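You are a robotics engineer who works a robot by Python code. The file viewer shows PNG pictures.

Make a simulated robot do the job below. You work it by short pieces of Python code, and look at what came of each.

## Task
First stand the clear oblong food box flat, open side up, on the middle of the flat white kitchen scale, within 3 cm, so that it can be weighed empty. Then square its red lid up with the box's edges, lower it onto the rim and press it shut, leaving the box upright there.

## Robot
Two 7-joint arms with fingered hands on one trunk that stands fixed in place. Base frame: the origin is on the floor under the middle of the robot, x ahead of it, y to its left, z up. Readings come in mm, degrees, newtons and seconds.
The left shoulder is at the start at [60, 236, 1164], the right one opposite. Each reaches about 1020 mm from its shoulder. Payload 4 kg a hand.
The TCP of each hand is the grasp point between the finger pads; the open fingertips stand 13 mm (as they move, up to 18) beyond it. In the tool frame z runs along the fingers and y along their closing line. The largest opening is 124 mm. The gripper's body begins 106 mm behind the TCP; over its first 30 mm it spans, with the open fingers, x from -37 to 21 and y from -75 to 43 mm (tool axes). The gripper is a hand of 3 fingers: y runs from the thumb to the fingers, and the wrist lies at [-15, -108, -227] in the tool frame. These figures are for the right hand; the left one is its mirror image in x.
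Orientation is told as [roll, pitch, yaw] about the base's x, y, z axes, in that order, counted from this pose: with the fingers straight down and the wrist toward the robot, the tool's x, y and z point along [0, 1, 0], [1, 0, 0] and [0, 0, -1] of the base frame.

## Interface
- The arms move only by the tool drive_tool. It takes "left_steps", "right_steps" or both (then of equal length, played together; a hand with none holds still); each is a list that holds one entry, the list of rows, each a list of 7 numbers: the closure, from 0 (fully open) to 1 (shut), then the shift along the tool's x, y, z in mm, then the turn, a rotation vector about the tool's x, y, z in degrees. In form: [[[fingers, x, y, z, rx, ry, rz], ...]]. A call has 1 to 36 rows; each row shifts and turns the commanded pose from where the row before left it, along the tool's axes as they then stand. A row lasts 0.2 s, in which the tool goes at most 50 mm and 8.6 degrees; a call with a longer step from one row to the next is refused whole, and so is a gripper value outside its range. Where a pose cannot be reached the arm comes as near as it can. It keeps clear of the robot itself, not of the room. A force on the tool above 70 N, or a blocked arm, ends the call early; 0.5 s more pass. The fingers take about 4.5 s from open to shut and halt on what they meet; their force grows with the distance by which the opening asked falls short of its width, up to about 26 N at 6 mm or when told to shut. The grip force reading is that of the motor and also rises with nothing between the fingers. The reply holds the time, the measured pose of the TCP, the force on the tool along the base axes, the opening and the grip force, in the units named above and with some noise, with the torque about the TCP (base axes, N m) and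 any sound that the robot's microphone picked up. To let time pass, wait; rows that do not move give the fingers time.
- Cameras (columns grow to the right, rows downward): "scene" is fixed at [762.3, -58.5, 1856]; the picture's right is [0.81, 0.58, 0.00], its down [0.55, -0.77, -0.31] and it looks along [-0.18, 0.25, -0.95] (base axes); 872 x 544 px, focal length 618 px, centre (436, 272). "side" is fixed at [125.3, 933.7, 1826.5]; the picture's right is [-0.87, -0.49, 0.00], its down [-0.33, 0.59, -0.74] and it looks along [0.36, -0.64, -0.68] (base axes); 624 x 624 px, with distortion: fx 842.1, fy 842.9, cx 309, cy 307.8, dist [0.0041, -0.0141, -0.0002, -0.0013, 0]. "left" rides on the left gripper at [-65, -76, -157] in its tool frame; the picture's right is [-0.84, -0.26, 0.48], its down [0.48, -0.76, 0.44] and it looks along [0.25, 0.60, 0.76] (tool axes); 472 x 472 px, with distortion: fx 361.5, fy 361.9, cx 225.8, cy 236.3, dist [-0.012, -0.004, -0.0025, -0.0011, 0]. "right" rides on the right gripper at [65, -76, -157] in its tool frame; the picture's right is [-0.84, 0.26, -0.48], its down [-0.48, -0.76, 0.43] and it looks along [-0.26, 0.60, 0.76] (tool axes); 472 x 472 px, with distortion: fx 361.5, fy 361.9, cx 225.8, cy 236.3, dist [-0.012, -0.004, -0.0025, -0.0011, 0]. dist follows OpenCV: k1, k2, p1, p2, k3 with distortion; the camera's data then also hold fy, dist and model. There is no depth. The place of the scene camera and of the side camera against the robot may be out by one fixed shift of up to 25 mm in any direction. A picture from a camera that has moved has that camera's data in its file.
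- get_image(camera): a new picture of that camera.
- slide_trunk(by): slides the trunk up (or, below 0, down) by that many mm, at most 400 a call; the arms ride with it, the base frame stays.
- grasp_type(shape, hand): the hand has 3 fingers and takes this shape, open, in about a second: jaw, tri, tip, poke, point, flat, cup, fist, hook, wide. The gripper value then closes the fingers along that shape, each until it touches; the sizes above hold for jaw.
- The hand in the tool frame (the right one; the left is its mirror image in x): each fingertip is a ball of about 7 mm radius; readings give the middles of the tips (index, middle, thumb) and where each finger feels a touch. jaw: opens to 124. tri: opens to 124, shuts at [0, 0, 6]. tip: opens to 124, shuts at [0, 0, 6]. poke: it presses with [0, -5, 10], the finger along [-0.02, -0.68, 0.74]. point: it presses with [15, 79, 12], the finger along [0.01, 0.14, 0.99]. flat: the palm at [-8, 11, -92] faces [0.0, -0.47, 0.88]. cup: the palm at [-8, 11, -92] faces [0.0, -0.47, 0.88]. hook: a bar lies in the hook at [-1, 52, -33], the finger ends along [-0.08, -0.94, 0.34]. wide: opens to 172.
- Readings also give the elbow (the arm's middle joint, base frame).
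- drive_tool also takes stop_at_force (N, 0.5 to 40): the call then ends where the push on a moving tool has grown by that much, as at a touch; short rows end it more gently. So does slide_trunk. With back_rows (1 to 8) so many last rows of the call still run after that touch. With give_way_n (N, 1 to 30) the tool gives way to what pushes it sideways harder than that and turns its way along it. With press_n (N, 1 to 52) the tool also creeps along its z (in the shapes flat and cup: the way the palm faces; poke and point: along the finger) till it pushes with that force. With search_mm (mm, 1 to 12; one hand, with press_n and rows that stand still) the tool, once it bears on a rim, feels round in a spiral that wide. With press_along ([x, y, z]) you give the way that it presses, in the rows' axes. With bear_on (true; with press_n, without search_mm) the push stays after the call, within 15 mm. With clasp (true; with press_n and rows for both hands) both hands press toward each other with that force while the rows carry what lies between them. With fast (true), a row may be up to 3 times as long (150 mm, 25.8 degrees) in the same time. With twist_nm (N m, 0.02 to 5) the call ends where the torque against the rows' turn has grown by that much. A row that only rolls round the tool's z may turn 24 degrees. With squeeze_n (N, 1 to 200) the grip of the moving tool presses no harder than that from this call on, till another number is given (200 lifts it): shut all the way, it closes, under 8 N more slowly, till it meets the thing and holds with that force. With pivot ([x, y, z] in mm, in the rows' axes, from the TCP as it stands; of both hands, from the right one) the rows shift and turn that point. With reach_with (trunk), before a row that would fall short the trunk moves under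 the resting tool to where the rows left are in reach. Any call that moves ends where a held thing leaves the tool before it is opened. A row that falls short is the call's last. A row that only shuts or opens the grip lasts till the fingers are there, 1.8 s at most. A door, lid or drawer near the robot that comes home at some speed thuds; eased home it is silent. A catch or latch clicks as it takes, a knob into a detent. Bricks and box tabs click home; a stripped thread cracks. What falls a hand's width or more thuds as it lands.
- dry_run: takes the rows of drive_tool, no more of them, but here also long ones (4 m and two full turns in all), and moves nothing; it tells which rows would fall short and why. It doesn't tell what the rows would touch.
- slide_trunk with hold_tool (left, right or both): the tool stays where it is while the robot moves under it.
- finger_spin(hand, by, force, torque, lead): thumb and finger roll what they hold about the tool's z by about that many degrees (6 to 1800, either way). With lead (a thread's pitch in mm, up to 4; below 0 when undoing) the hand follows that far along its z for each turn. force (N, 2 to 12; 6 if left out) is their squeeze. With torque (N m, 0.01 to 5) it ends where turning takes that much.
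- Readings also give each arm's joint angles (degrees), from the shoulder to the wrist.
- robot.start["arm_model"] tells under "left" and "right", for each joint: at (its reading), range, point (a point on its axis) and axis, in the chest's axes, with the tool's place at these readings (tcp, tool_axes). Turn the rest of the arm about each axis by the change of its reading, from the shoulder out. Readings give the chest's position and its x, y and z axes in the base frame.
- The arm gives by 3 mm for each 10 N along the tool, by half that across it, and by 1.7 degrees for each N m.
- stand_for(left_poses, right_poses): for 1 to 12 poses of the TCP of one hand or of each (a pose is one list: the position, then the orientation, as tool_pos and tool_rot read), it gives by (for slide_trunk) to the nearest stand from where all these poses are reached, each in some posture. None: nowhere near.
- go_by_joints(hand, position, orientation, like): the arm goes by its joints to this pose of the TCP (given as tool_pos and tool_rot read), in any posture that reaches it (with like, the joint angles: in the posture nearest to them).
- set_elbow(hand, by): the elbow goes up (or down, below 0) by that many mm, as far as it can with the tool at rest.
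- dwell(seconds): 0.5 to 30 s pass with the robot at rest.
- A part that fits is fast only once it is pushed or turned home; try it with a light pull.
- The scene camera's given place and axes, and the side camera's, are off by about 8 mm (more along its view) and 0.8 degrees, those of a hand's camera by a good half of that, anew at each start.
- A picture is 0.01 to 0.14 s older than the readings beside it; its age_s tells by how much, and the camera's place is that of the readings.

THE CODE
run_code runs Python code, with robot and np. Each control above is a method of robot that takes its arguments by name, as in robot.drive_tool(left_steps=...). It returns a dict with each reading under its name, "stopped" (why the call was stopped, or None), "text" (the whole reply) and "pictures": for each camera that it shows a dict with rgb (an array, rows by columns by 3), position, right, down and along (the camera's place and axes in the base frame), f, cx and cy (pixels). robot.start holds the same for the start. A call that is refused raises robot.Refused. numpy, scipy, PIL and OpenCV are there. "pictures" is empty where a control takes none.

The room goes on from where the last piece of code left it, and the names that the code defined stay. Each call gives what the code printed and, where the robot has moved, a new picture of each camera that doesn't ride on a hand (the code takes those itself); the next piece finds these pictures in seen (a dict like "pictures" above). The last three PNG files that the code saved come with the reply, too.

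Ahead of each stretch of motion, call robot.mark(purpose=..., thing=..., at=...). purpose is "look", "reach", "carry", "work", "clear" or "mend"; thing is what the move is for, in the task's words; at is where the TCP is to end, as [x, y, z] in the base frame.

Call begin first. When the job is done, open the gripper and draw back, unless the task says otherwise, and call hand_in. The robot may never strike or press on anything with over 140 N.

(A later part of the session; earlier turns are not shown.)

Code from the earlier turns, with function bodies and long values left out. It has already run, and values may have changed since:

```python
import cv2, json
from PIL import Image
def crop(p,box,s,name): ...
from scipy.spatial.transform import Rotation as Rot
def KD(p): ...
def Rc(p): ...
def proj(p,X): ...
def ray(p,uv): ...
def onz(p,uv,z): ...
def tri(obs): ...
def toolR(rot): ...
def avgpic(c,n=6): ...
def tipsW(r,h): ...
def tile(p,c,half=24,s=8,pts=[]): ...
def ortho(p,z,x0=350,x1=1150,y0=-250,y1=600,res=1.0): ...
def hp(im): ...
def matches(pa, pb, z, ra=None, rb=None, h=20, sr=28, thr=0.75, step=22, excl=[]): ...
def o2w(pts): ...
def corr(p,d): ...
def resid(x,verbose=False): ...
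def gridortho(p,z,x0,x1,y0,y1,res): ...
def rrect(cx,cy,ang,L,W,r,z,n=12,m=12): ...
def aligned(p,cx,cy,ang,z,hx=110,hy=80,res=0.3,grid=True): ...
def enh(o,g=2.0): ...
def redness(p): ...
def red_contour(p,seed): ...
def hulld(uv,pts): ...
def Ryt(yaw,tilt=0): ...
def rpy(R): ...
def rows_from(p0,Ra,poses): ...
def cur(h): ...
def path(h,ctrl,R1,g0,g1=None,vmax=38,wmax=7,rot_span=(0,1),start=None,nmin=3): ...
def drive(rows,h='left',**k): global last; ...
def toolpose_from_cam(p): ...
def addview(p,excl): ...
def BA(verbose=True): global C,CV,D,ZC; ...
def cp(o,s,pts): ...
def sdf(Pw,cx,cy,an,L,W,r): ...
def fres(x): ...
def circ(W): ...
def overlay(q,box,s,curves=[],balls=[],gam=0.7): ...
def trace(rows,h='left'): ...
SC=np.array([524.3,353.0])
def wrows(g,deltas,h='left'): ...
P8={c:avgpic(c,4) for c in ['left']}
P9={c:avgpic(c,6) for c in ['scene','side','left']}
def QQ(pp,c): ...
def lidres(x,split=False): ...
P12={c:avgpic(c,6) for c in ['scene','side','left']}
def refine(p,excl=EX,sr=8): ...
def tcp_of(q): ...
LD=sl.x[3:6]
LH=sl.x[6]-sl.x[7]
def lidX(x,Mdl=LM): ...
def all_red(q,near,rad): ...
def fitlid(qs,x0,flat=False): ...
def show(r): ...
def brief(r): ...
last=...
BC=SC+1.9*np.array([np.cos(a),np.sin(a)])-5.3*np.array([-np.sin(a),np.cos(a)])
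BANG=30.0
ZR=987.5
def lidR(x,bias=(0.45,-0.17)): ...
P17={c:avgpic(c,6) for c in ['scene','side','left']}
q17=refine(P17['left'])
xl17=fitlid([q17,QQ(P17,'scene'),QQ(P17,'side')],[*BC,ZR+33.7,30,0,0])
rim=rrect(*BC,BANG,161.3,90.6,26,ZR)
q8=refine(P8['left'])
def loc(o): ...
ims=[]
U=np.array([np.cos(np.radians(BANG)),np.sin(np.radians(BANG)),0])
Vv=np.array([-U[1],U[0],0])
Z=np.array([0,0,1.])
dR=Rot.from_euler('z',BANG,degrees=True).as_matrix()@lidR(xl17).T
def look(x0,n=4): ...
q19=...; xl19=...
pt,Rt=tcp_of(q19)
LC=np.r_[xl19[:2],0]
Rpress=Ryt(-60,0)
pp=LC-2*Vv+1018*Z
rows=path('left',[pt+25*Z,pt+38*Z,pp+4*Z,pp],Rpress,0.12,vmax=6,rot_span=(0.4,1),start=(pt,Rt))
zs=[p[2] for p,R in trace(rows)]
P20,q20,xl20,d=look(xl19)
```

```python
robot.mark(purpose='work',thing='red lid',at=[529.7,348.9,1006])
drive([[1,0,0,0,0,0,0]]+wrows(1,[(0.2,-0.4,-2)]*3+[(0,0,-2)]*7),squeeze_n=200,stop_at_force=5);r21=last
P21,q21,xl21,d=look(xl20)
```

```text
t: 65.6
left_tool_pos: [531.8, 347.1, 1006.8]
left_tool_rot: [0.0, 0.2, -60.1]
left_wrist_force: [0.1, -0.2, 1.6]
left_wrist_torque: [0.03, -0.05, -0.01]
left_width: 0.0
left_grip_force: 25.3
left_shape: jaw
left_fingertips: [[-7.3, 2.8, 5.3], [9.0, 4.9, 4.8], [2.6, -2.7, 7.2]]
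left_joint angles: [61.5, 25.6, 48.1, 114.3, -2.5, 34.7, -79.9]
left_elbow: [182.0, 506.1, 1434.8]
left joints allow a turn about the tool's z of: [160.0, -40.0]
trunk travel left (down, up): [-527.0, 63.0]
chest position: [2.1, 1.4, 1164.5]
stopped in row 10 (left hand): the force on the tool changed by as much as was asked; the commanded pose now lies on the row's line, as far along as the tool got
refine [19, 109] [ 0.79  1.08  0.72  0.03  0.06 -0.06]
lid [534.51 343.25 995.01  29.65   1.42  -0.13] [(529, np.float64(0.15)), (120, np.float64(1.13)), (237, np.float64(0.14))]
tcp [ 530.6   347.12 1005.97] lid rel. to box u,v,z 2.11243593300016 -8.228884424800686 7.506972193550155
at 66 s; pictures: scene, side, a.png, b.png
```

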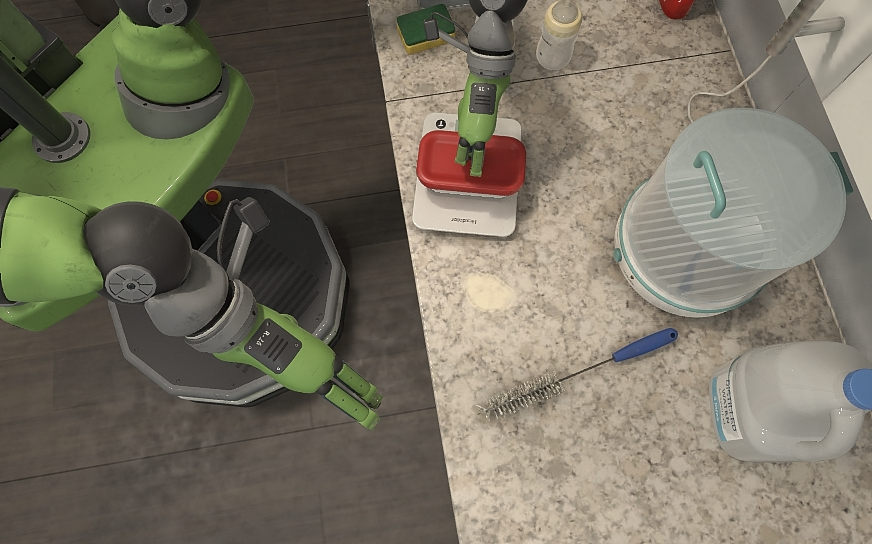

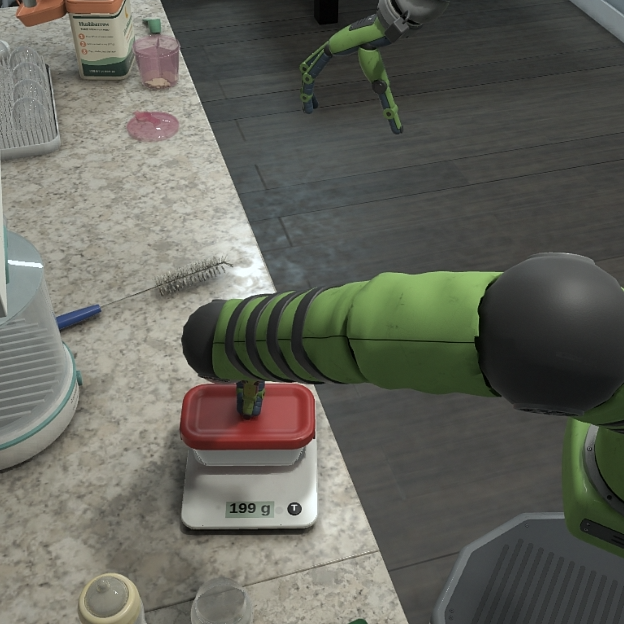

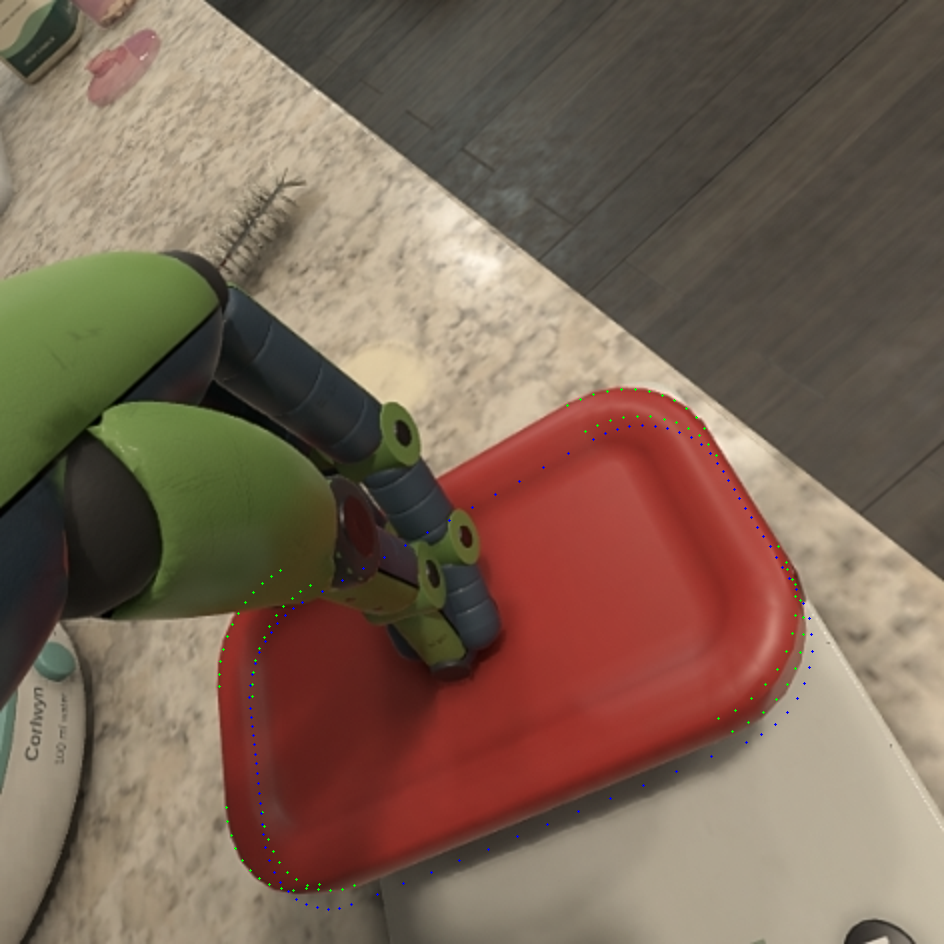

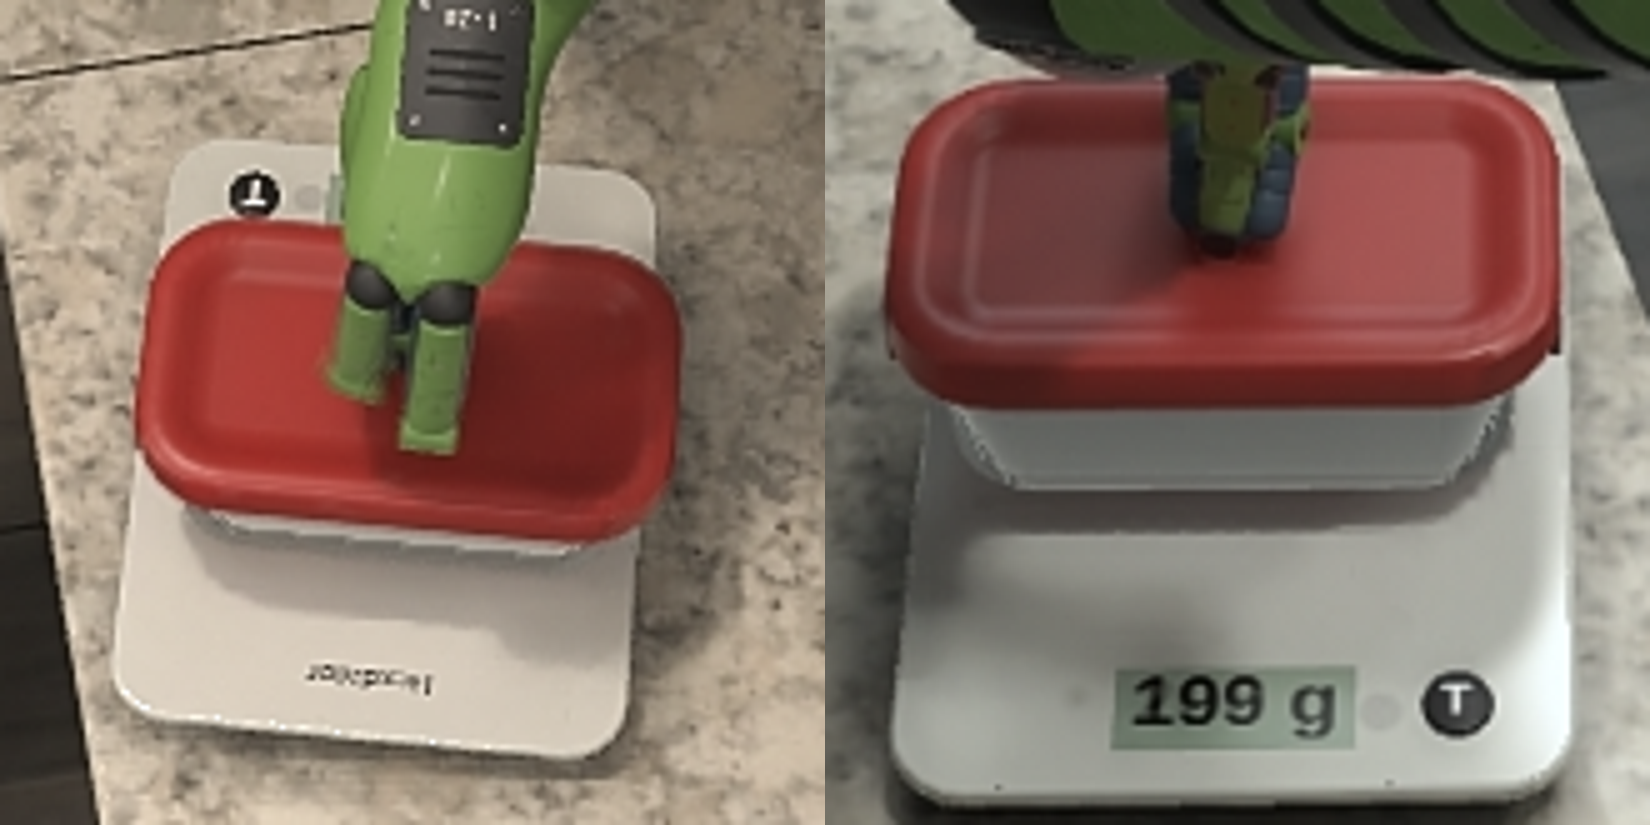

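```python
drive([[1,0,0,0,0,0,0]]*6,press_n=35);r22=last
P22,q22,xl22,d=look(xl21,2)
```

```text
t: 67.5
left_tool_pos: [533.1, 345.5, 1005.0]
left_tool_rot: [0.6, 0.2, -60.0]
left_wrist_force: [-3.8, 0.7, 33.6]
left_mean force: [-2.29, 0.07, 22.1]
left_wrist_torque: [0.11, 0.0, -0.01]
left_width: 0.0
left_grip_force: 25.7
left_shape: jaw
left_fingertips: [[-8.0, -0.1, 4.0], [9.9, 4.9, 4.7], [1.6, -1.6, 5.7]]
left_joint angles: [60.8, 26.0, 47.6, 114.3, -3.0, 33.9, -79.8]
left_elbow: [181.7, 504.0, 1434.7]
left joints allow a turn about the tool's z of: [160.0, -50.0]
trunk travel left (down, up): [-527.0, 63.0]
chest position: [0.2, 0.1, 1164.1]
refine [17, 109] [ 0.58 -0.43  0.79  0.08  0.03 -0.03]
lid [534.58 343.24 994.73  29.62   1.01  -0.29] [(531, np.float64(0.13)), (202, np.float64(0.55)), (235, np.float64(0.16))]
tcp [ 531.99  346.02 1003.81] lid rel. to box u,v,z 2.1662133425889967 -8.272704278950327 7.231299308966754
at 68 s; pictures: scene, side, a.png, b.png
```

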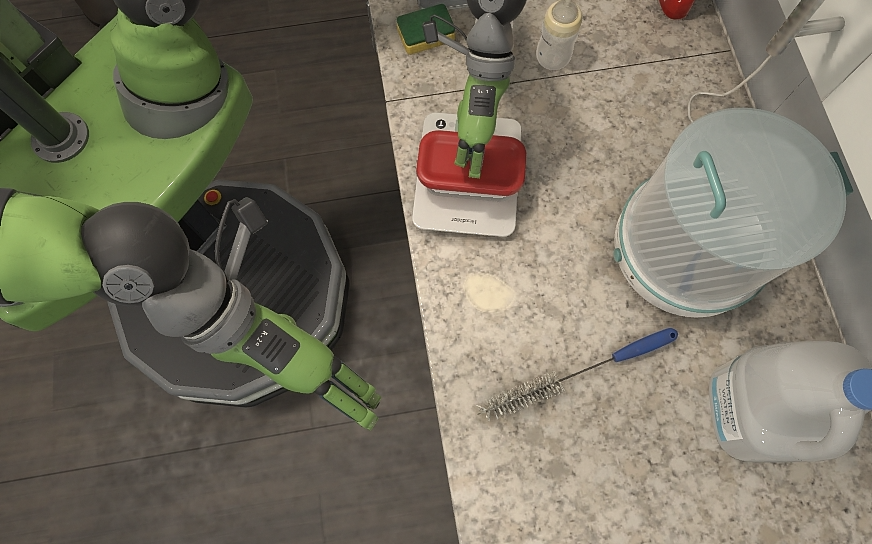

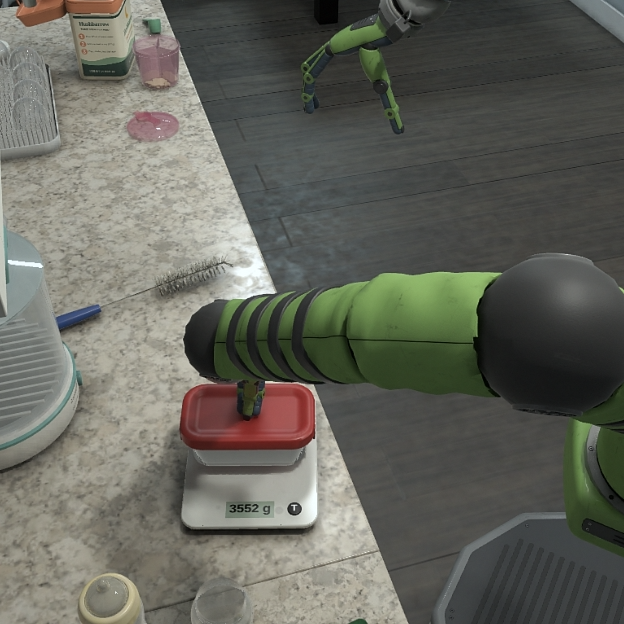

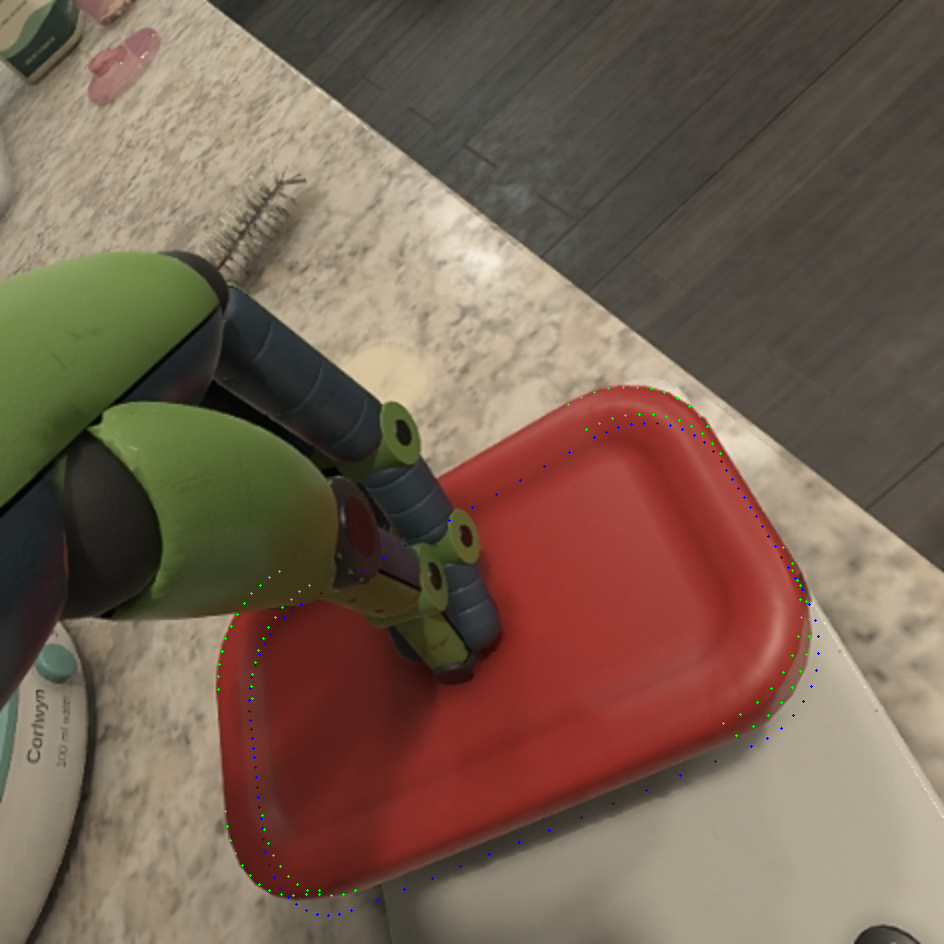

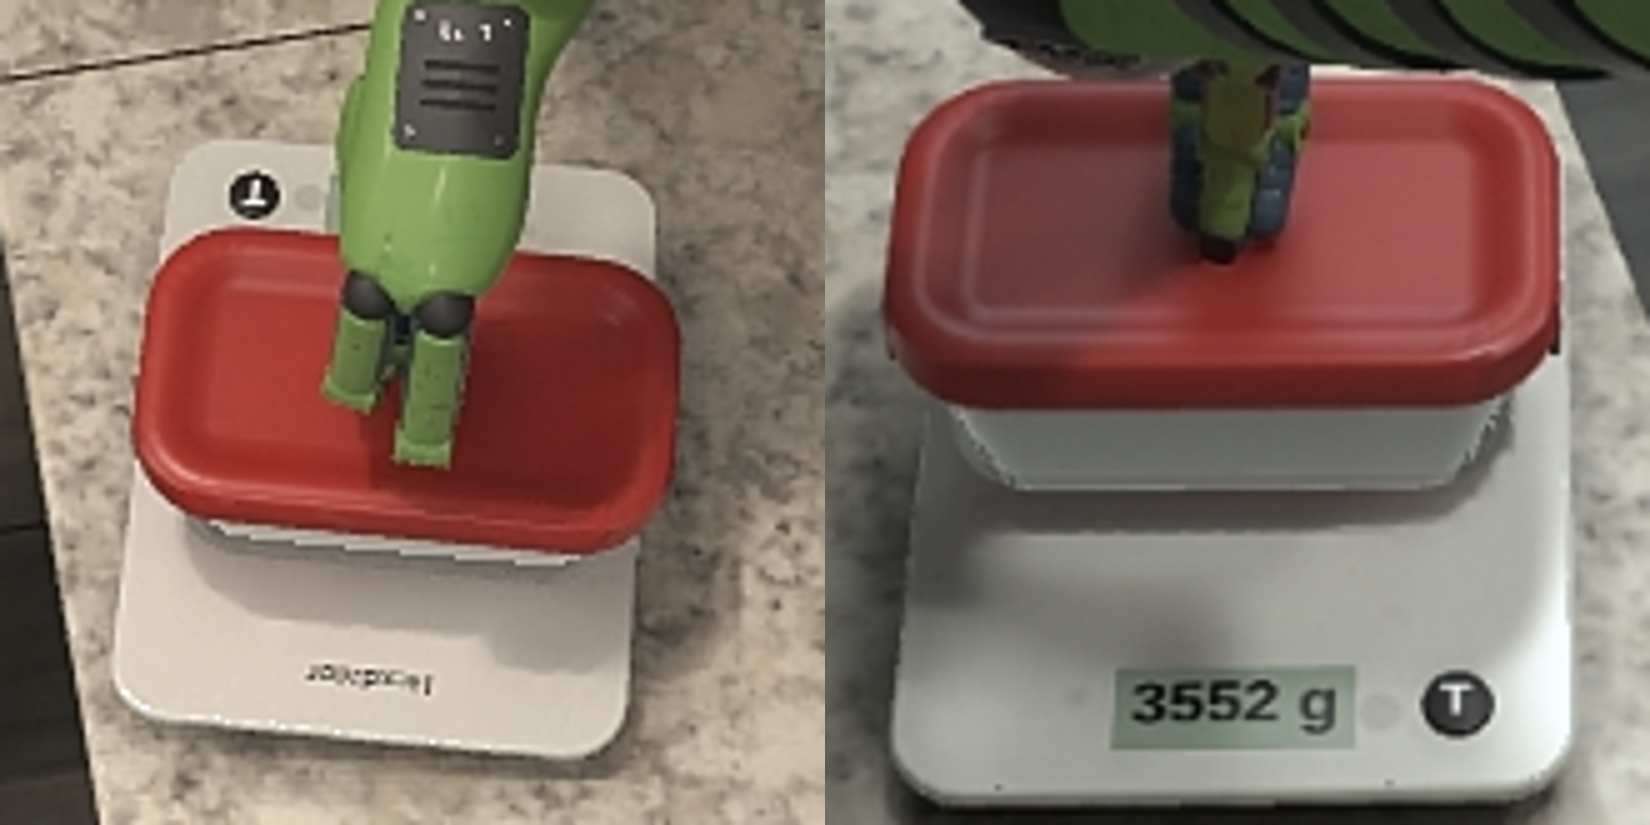

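```python
LC=np.r_[xl22[:2],0];G=LC-41*U
robot.mark(purpose='reach',thing='red lid',at=(G+987*Z).round(1).tolist())
pt,Rt=tcp_of(q22);dl=G-np.r_[pt[:2],0]
w=np.diff([u*u*(3-2*u) for u in np.linspace(0,1,13)])
up=[4,7,7,5,3,1]
dels=[up[i]*Z if i<len(up) else 0*Z for i in range(16)]
for i in range(12): dels[i+4]=dels[i+4]+dl*w[i]
rows=wrows(1,dels)
for r in rows[5:]: r[0]=0.09
drive(rows+[[0.09,0,0,0,0,0,0]]);r23=last
P23,q23,xl23,d=look(xl22,3)
```

```text
t: 71.2
left_tool_pos: [498.1, 325.7, 1016.3]
left_tool_rot: [-0.1, 0.1, -60.0]
left_wrist_force: [0.0, 0.4, 0.1]
left_wrist_torque: [0.01, -0.01, 0.04]
left_width: 113.2
left_grip_force: 0.1
left_shape: jaw
left_fingertips: [[-8.1, 63.0, 4.8], [8.9, 63.9, 4.7], [-0.1, -64.2, 4.4]]
left_joint angles: [65.3, 20.7, 52.0, 121.3, 1.7, 32.1, -81.7]
left_elbow: [156.1, 488.2, 1459.5]
left joints allow a turn about the tool's z of: [160.0, -40.0]
trunk travel left (down, up): [-527.0, 63.0]
chest position: [1.5, 0.7, 1163.5]
refine [4, 86] [ 1.43  1.18  0.6  -0.11 -0.12  0.06]
lid [534.96 343.11 994.53  29.44   1.12  -0.21] [(426, np.float64(0.15)), (183, np.float64(0.53)), (226, np.float64(0.16))]
tcp [ 497.98  324.36 1016.45] lid rel. to box u,v,z 2.438635661125 -8.577029586994337 7.026067101545209
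at 71 s; pictures: scene, side, a.png, b.png
```

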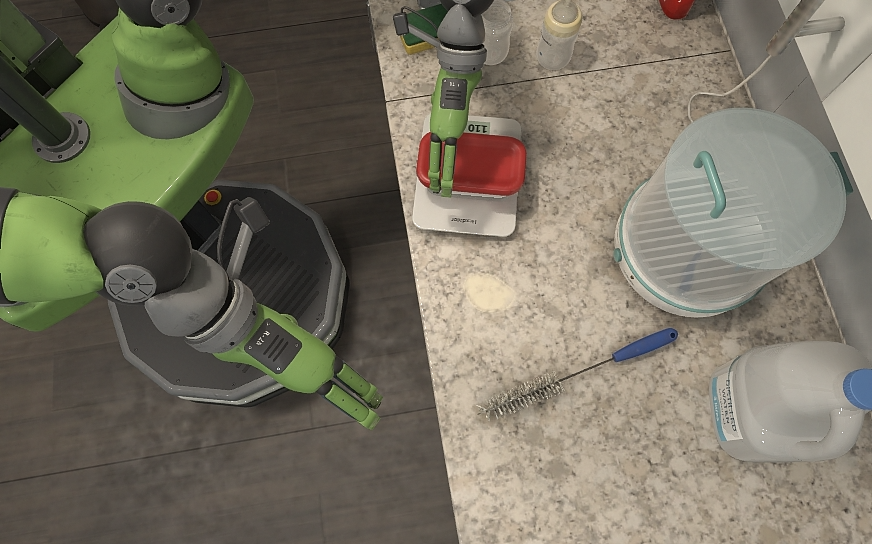

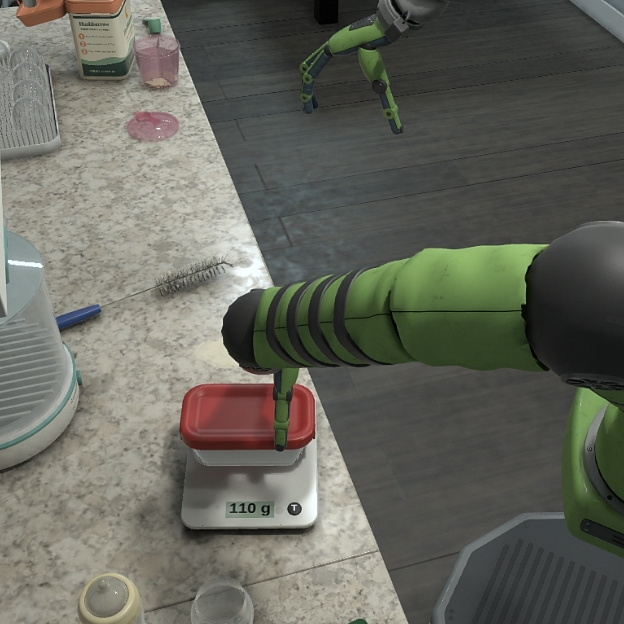

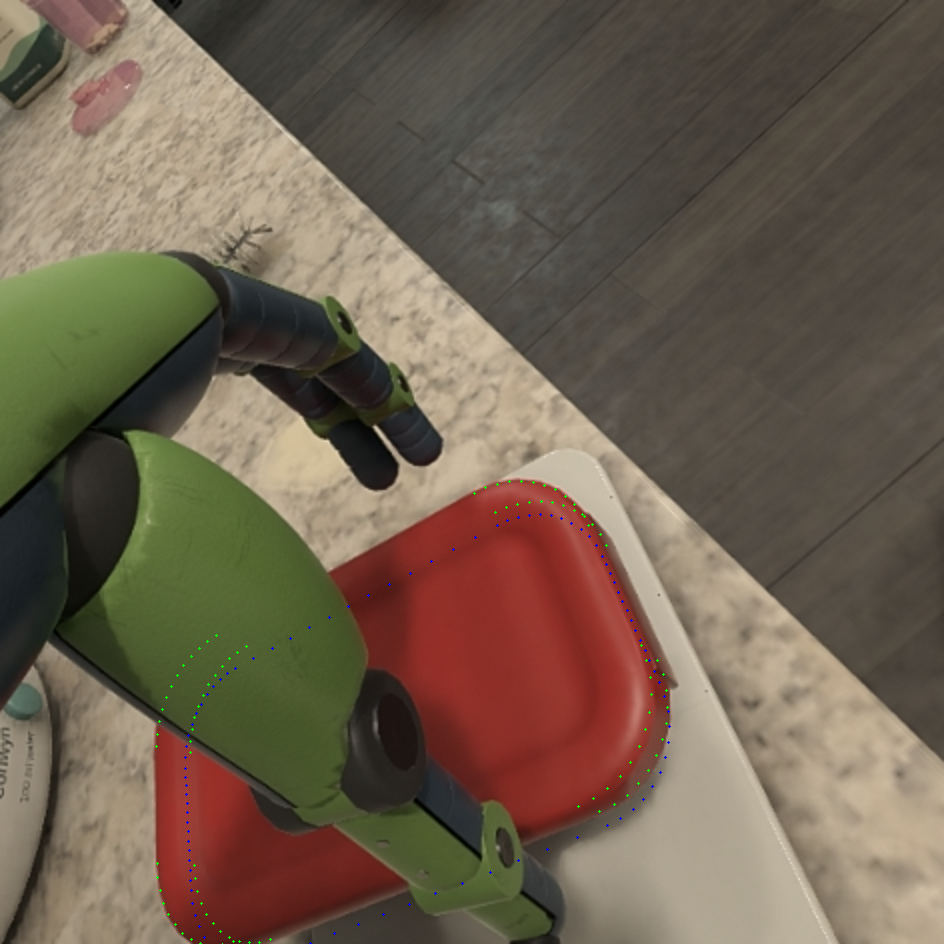

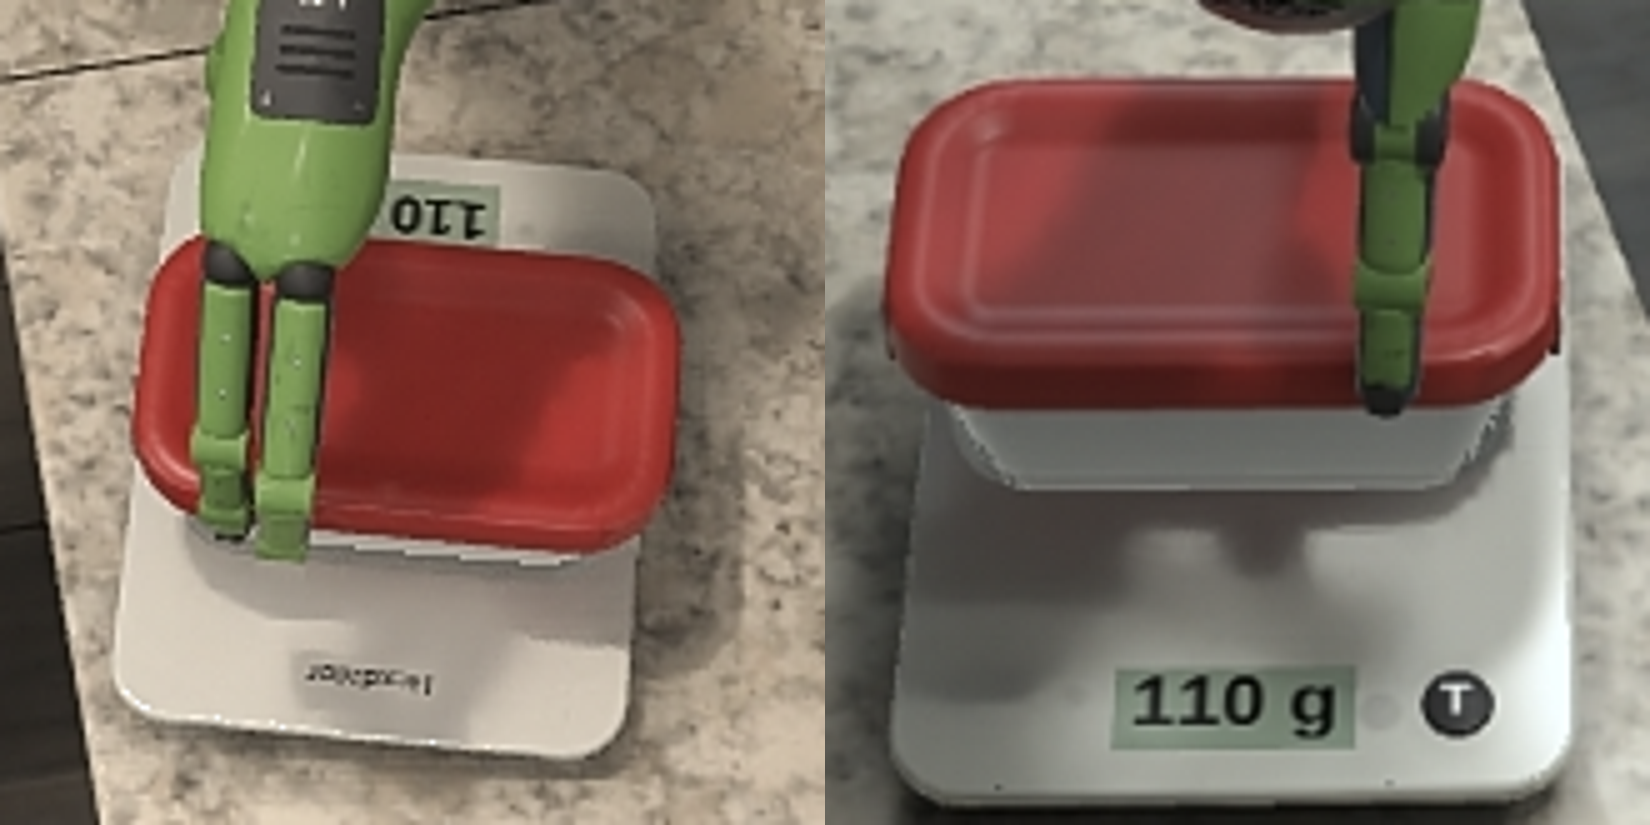

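```python
drive(wrows(0.12,[(0.3,0.1,-5),(0.5,0.1,-10),(0.4,0.1,-10),(0,0,-4.5)])+[[0.25,0,0,0,0,0,0]],squeeze_n=4);r24=last
P24,q24,xl24,d=look(xl23,2)
```

```text
t: 73.5
left_tool_pos: [500.3, 326.4, 988.6]
left_tool_rot: [-0.1, 0.1, -60.0]
left_wrist_force: [-0.7, 0.4, 1.4]
left_wrist_torque: [-0.03, -0.01, 0.01]
left_width: 96.9
left_grip_force: 3.6
left_shape: jaw
left_fingertips: [[-7.7, 55.6, 5.1], [9.1, 56.8, 4.5], [-0.2, -54.6, 6.9]]
left_touch: [[-7.5, 51.1, 5.6], [9.4, 50.6, 5.0], [-0.5, -47.1, -9.3]]
left_joint angles: [63.3, 24.1, 48.9, 121.8, -1.1, 28.8, -81.4]
left_elbow: [168.9, 501.4, 1441.3]
left joints allow a turn about the tool's z of: [160.0, -360.0]
trunk travel left (down, up): [-527.0, 63.0]
chest position: [1.4, 0.7, 1163.5]
refine [2, 77] [-0.05  0.21  0.16  0.02 -0.02  0.08]
lid [535.74 342.01 994.71  29.43   0.59  -0.14] [(489, np.float64(0.25)), (178, np.float64(0.46)), (192, np.float64(0.24))]
tcp [499.5  324.93 987.16] lid rel. to box u,v,z 2.555448376243764 -9.921057683265397 7.211786757734785
at 74 s; pictures: scene, side, a.png, b.png
```

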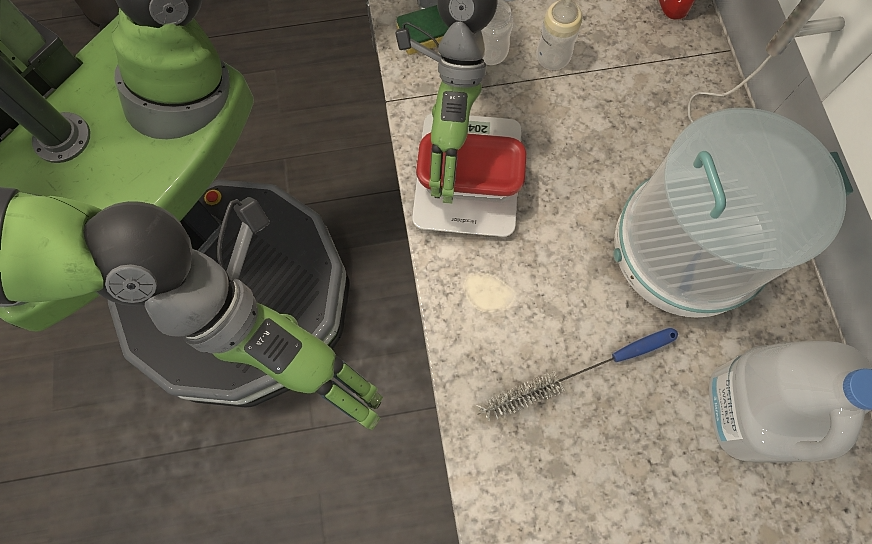

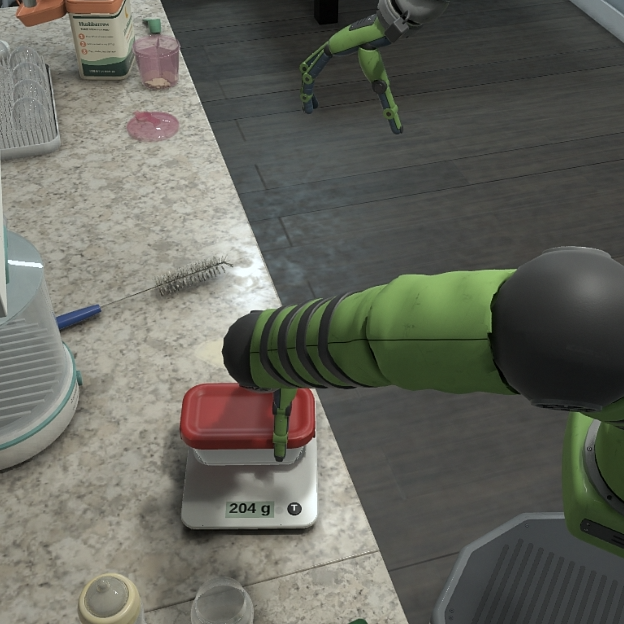

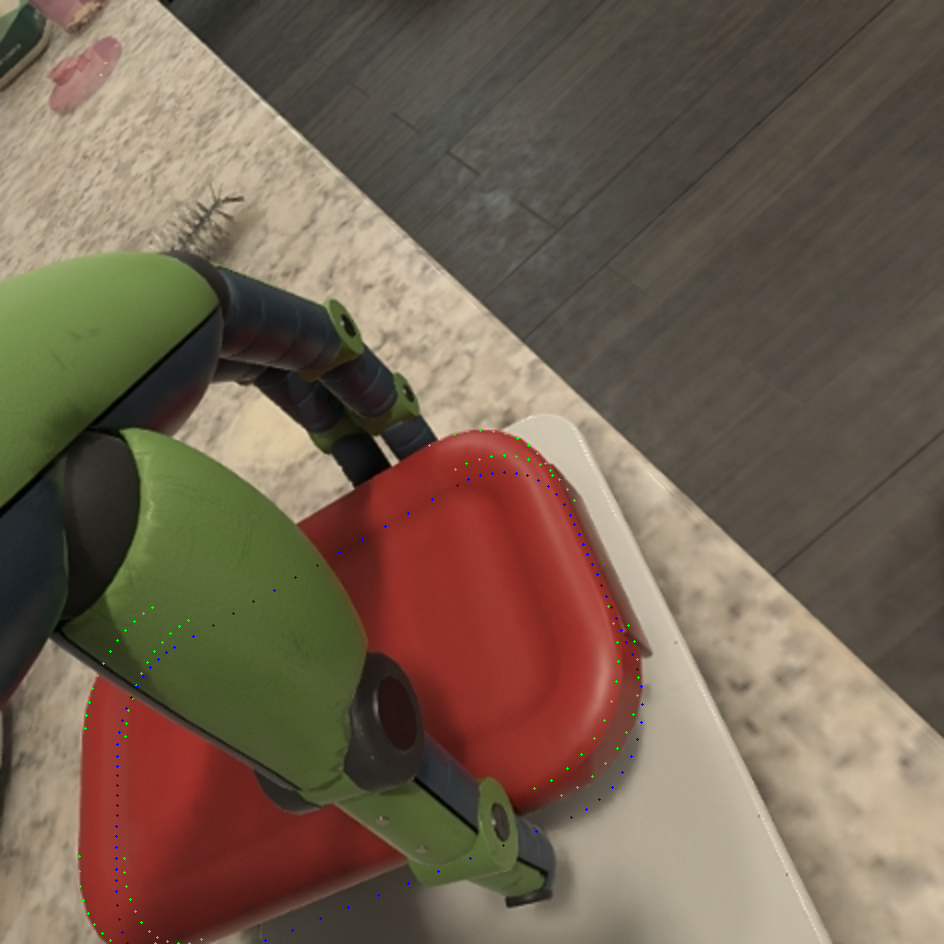

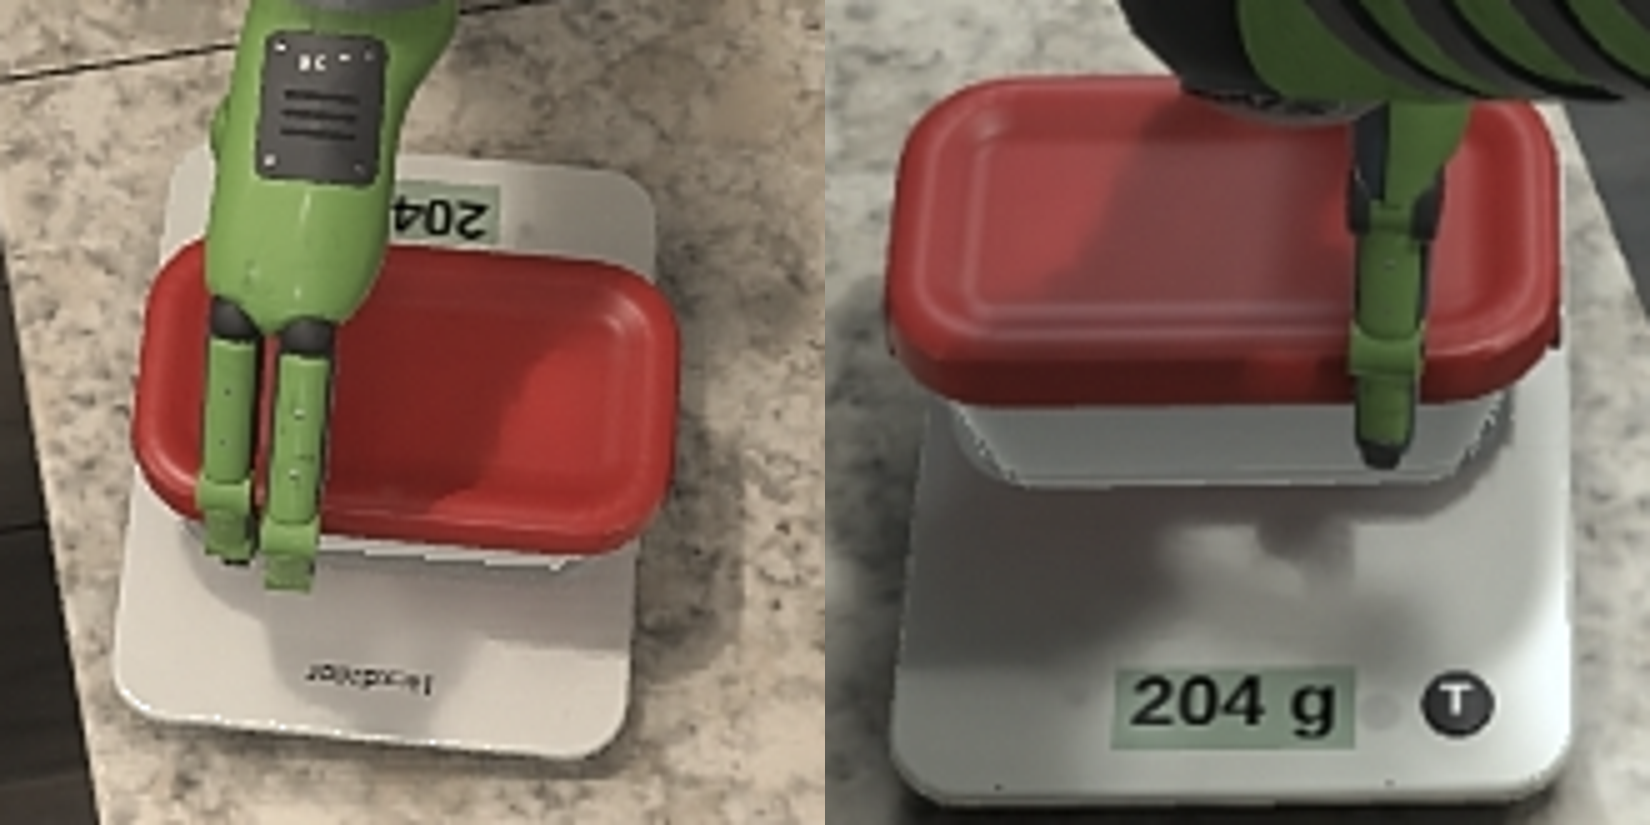

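```python
robot.mark(purpose='work',thing='red lid',at=[499.5,325,990.5])
drive([[0.25,0,0,-1.1,0,-0.45,0]]*3+[[0.25,0,0,0,0,0,0]]*3);r25=last
P25,q25,xl25,d=look(xl24,2)
```

```text
t: 74.8
left_tool_pos: [499.6, 325.1, 991.2]
left_tool_rot: [-1.7, 0.0, -60.1]
left_wrist_force: [0.3, -0.9, 0.0]
left_mean force: [-0.43, 0.38, -0.5]
left_wrist_torque: [0.08, 0.03, 0.02]
left_width: 96.9
left_grip_force: 4.0
left_shape: jaw
left_fingertips: [[-7.7, 55.6, 5.1], [9.1, 56.8, 4.5], [0.1, -55.8, 6.4]]
left_touch: [[-8.1, 50.7, 5.5], [8.2, 51.3, 5.2], [-0.6, -46.8, -7.9]]
left_joint angles: [63.1, 24.3, 48.9, 120.6, -0.6, 31.2, -80.8]
left_elbow: [171.2, 501.6, 1442.7]
left joints allow a turn about the tool's z of: [160.0, -40.0]
trunk travel left (down, up): [-527.0, 63.0]
chest position: [1.6, 0.7, 1163.5]
refine [1, 72] [-0.06 -0.03  0.1  -0.03 -0.05  0.01]
lid [535.15 342.56 997.4   29.19  -0.02   1.81] [(489, np.float64(0.23)), (185, np.float64(0.49)), (202, np.float64(0.31))]
tcp [498.81 325.22 991.66] lid rel. to box u,v,z 2.31655255948325 -9.150993372359375 9.904082881792306
at 75 s; pictures: scene, side, a.png, b.png
```

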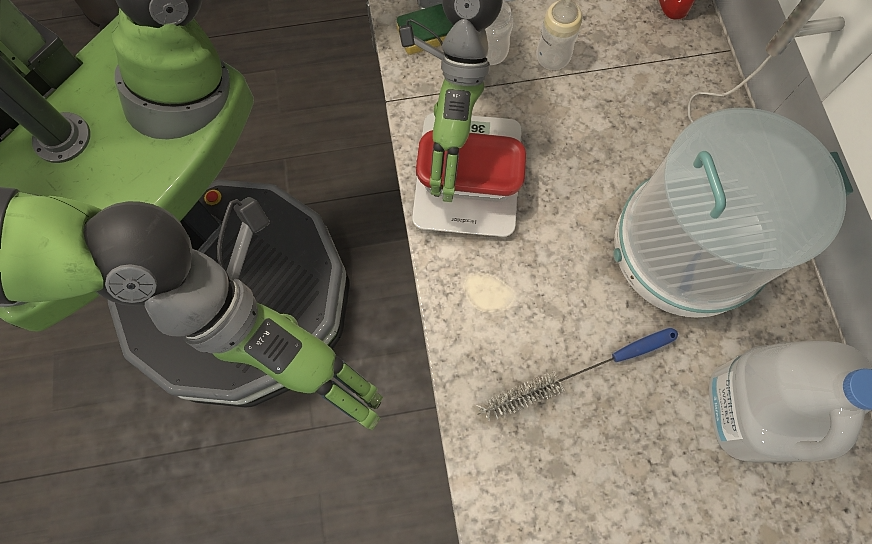

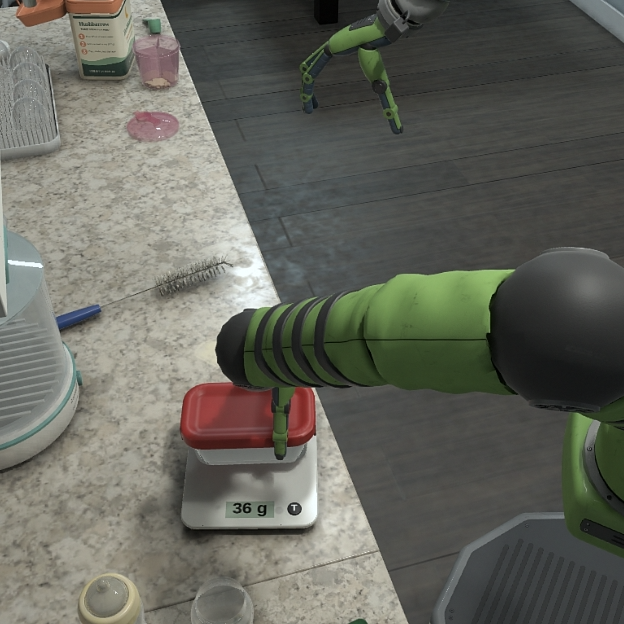

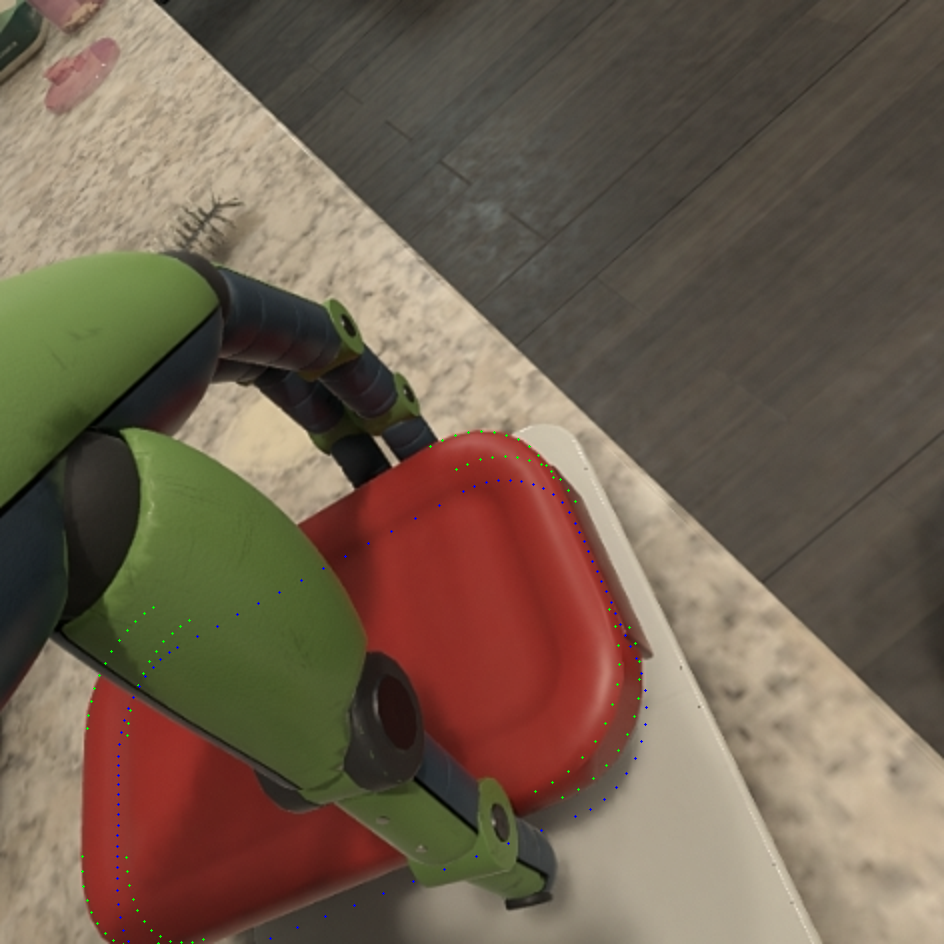

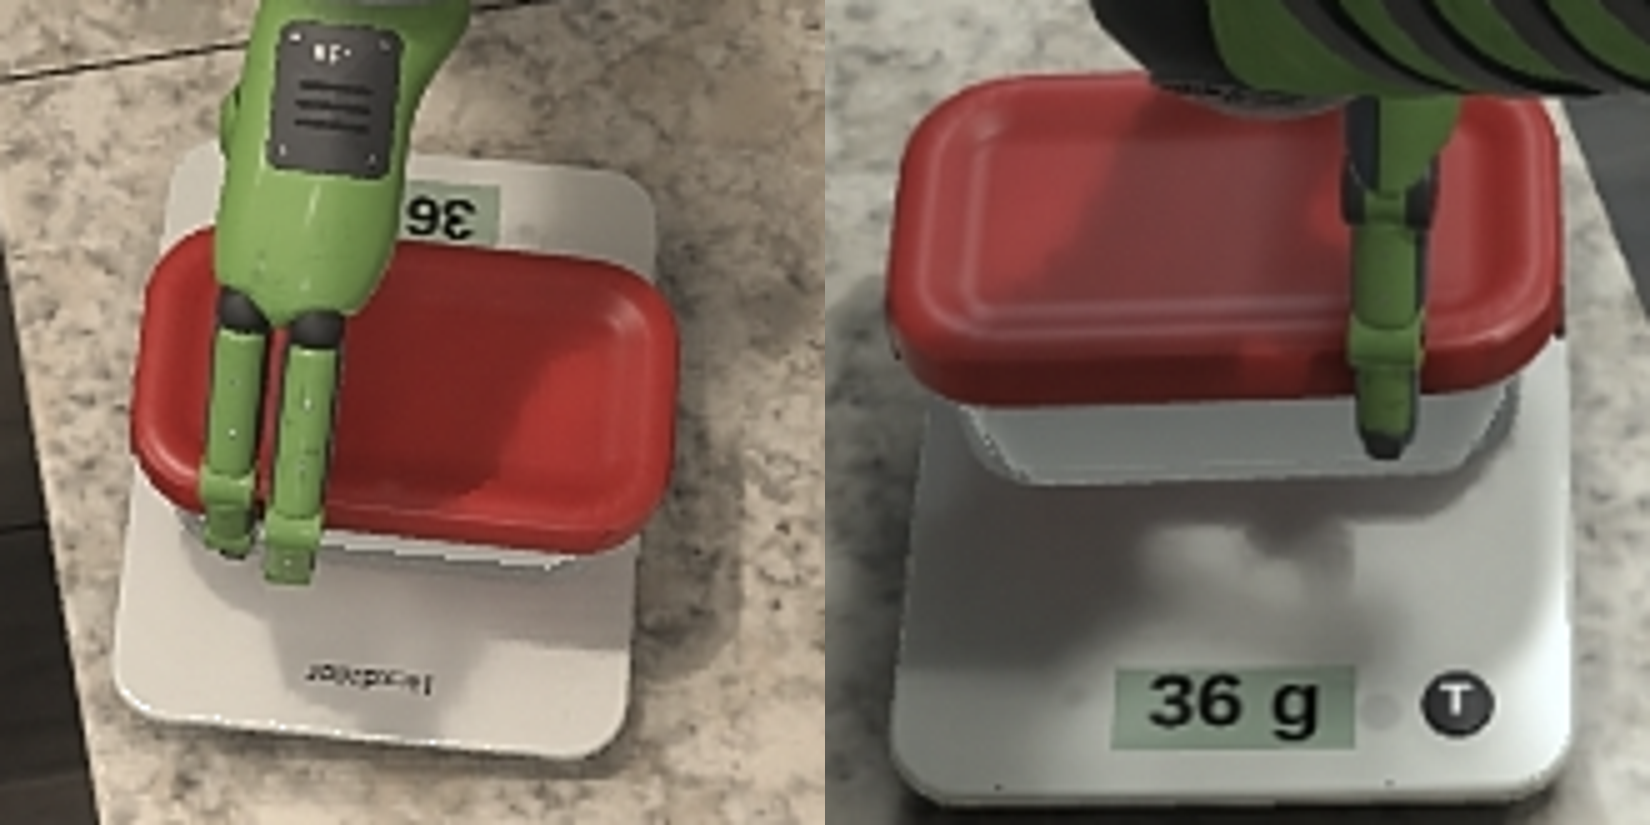

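```python
robot.mark(purpose='work',thing='red lid',at=[499.5,325,987.5])
drive([[0.25,0,0,1.1,0,0.45,0]]*3)
robot.mark(purpose='clear',thing='red lid',at=[499.5,325,1130])
p0=cur('left')[0]
rows=path('left',[p0+142*Z],cur('left')[1],0.06,0,vmax=28)
drive([[0.08,0,0,0,0,0,0]]+rows);r26=last
P26,q26,xl26,d=look(xl23,4)
ims=[aligned(QQ(P26,c),*SC,29.5,928.5,hx=110,hy=130,res=0.35) for c in ['scene','side']]
Image.fromarray(np.hstack(ims)).save('c.png')
print('box centre to scale centre, mm',np.linalg.norm(xl26[:2]-SC))
```

```text
t: 75.7
left_tool_pos: [498.5, 324.0, 987.7]
left_tool_rot: [-0.3, 0.0, -60.0]
left_wrist_force: [0.1, 0.6, -0.2]
left_wrist_torque: [0.01, -0.01, 0.02]
left_width: 96.9
left_grip_force: 4.1
left_shape: jaw
left_fingertips: [[-7.7, 55.6, 5.1], [9.1, 56.8, 4.5], [0.1, -55.8, 6.4]]
left_touch: [[-8.4, 50.8, 5.2], [8.9, 51.2, 4.9], [-1.4, -47.2, -8.7]]
left_joint angles: [63.1, 24.1, 48.9, 121.7, -1.0, 29.1, -81.2]
left_elbow: [172.2, 497.4, 1442.2]
left joints allow a turn about the tool's z of: [160.0, -360.0]
trunk travel left (down, up): [-527.0, 63.0]
chest position: [1.5, 0.7, 1163.5]
t: 78.8
left_tool_pos: [499.8, 324.1, 1131.2]
left_tool_rot: [-0.3, 0.0, -60.0]
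left_wrist_force: [0.1, 0.6, 0.0]
left_wrist_torque: [0.04, -0.03, 0.03]
left_width: 119.9
left_grip_force: 0.0
left_shape: jaw
left_fingertips: [[-8.4, 69.2, 4.7], [9.7, 67.4, 4.6], [-0.4, -69.2, 2.1]]
left_joint angles: [69.7, 8.0, 58.5, 114.6, 12.4, 47.3, -82.8]
left_elbow: [119.9, 427.2, 1512.9]
left joints allow a turn about the tool's z of: [150.0, -230.0]
trunk travel left (down, up): [-527.0, 63.0]
chest position: [1.4, 0.5, 1163.5]
refine [8, 35] [ 0.92  0.33 -0.4   0.12 -0.   -0.05]
lid [534.22 342.09 994.62  29.96   1.68  -0.14] [(296, np.float64(0.11)), (211, np.float64(0.62)), (282, np.float64(0.12))]
tcp [ 499.72  323.98 1129.81] lid rel. to box u,v,z 1.2814015927594347 -9.08751796057726 7.121744392541473
box centre to scale centre, mm 14.74113137747471
at 79 s; pictures: scene, side, a.png, b.png, c.png
```

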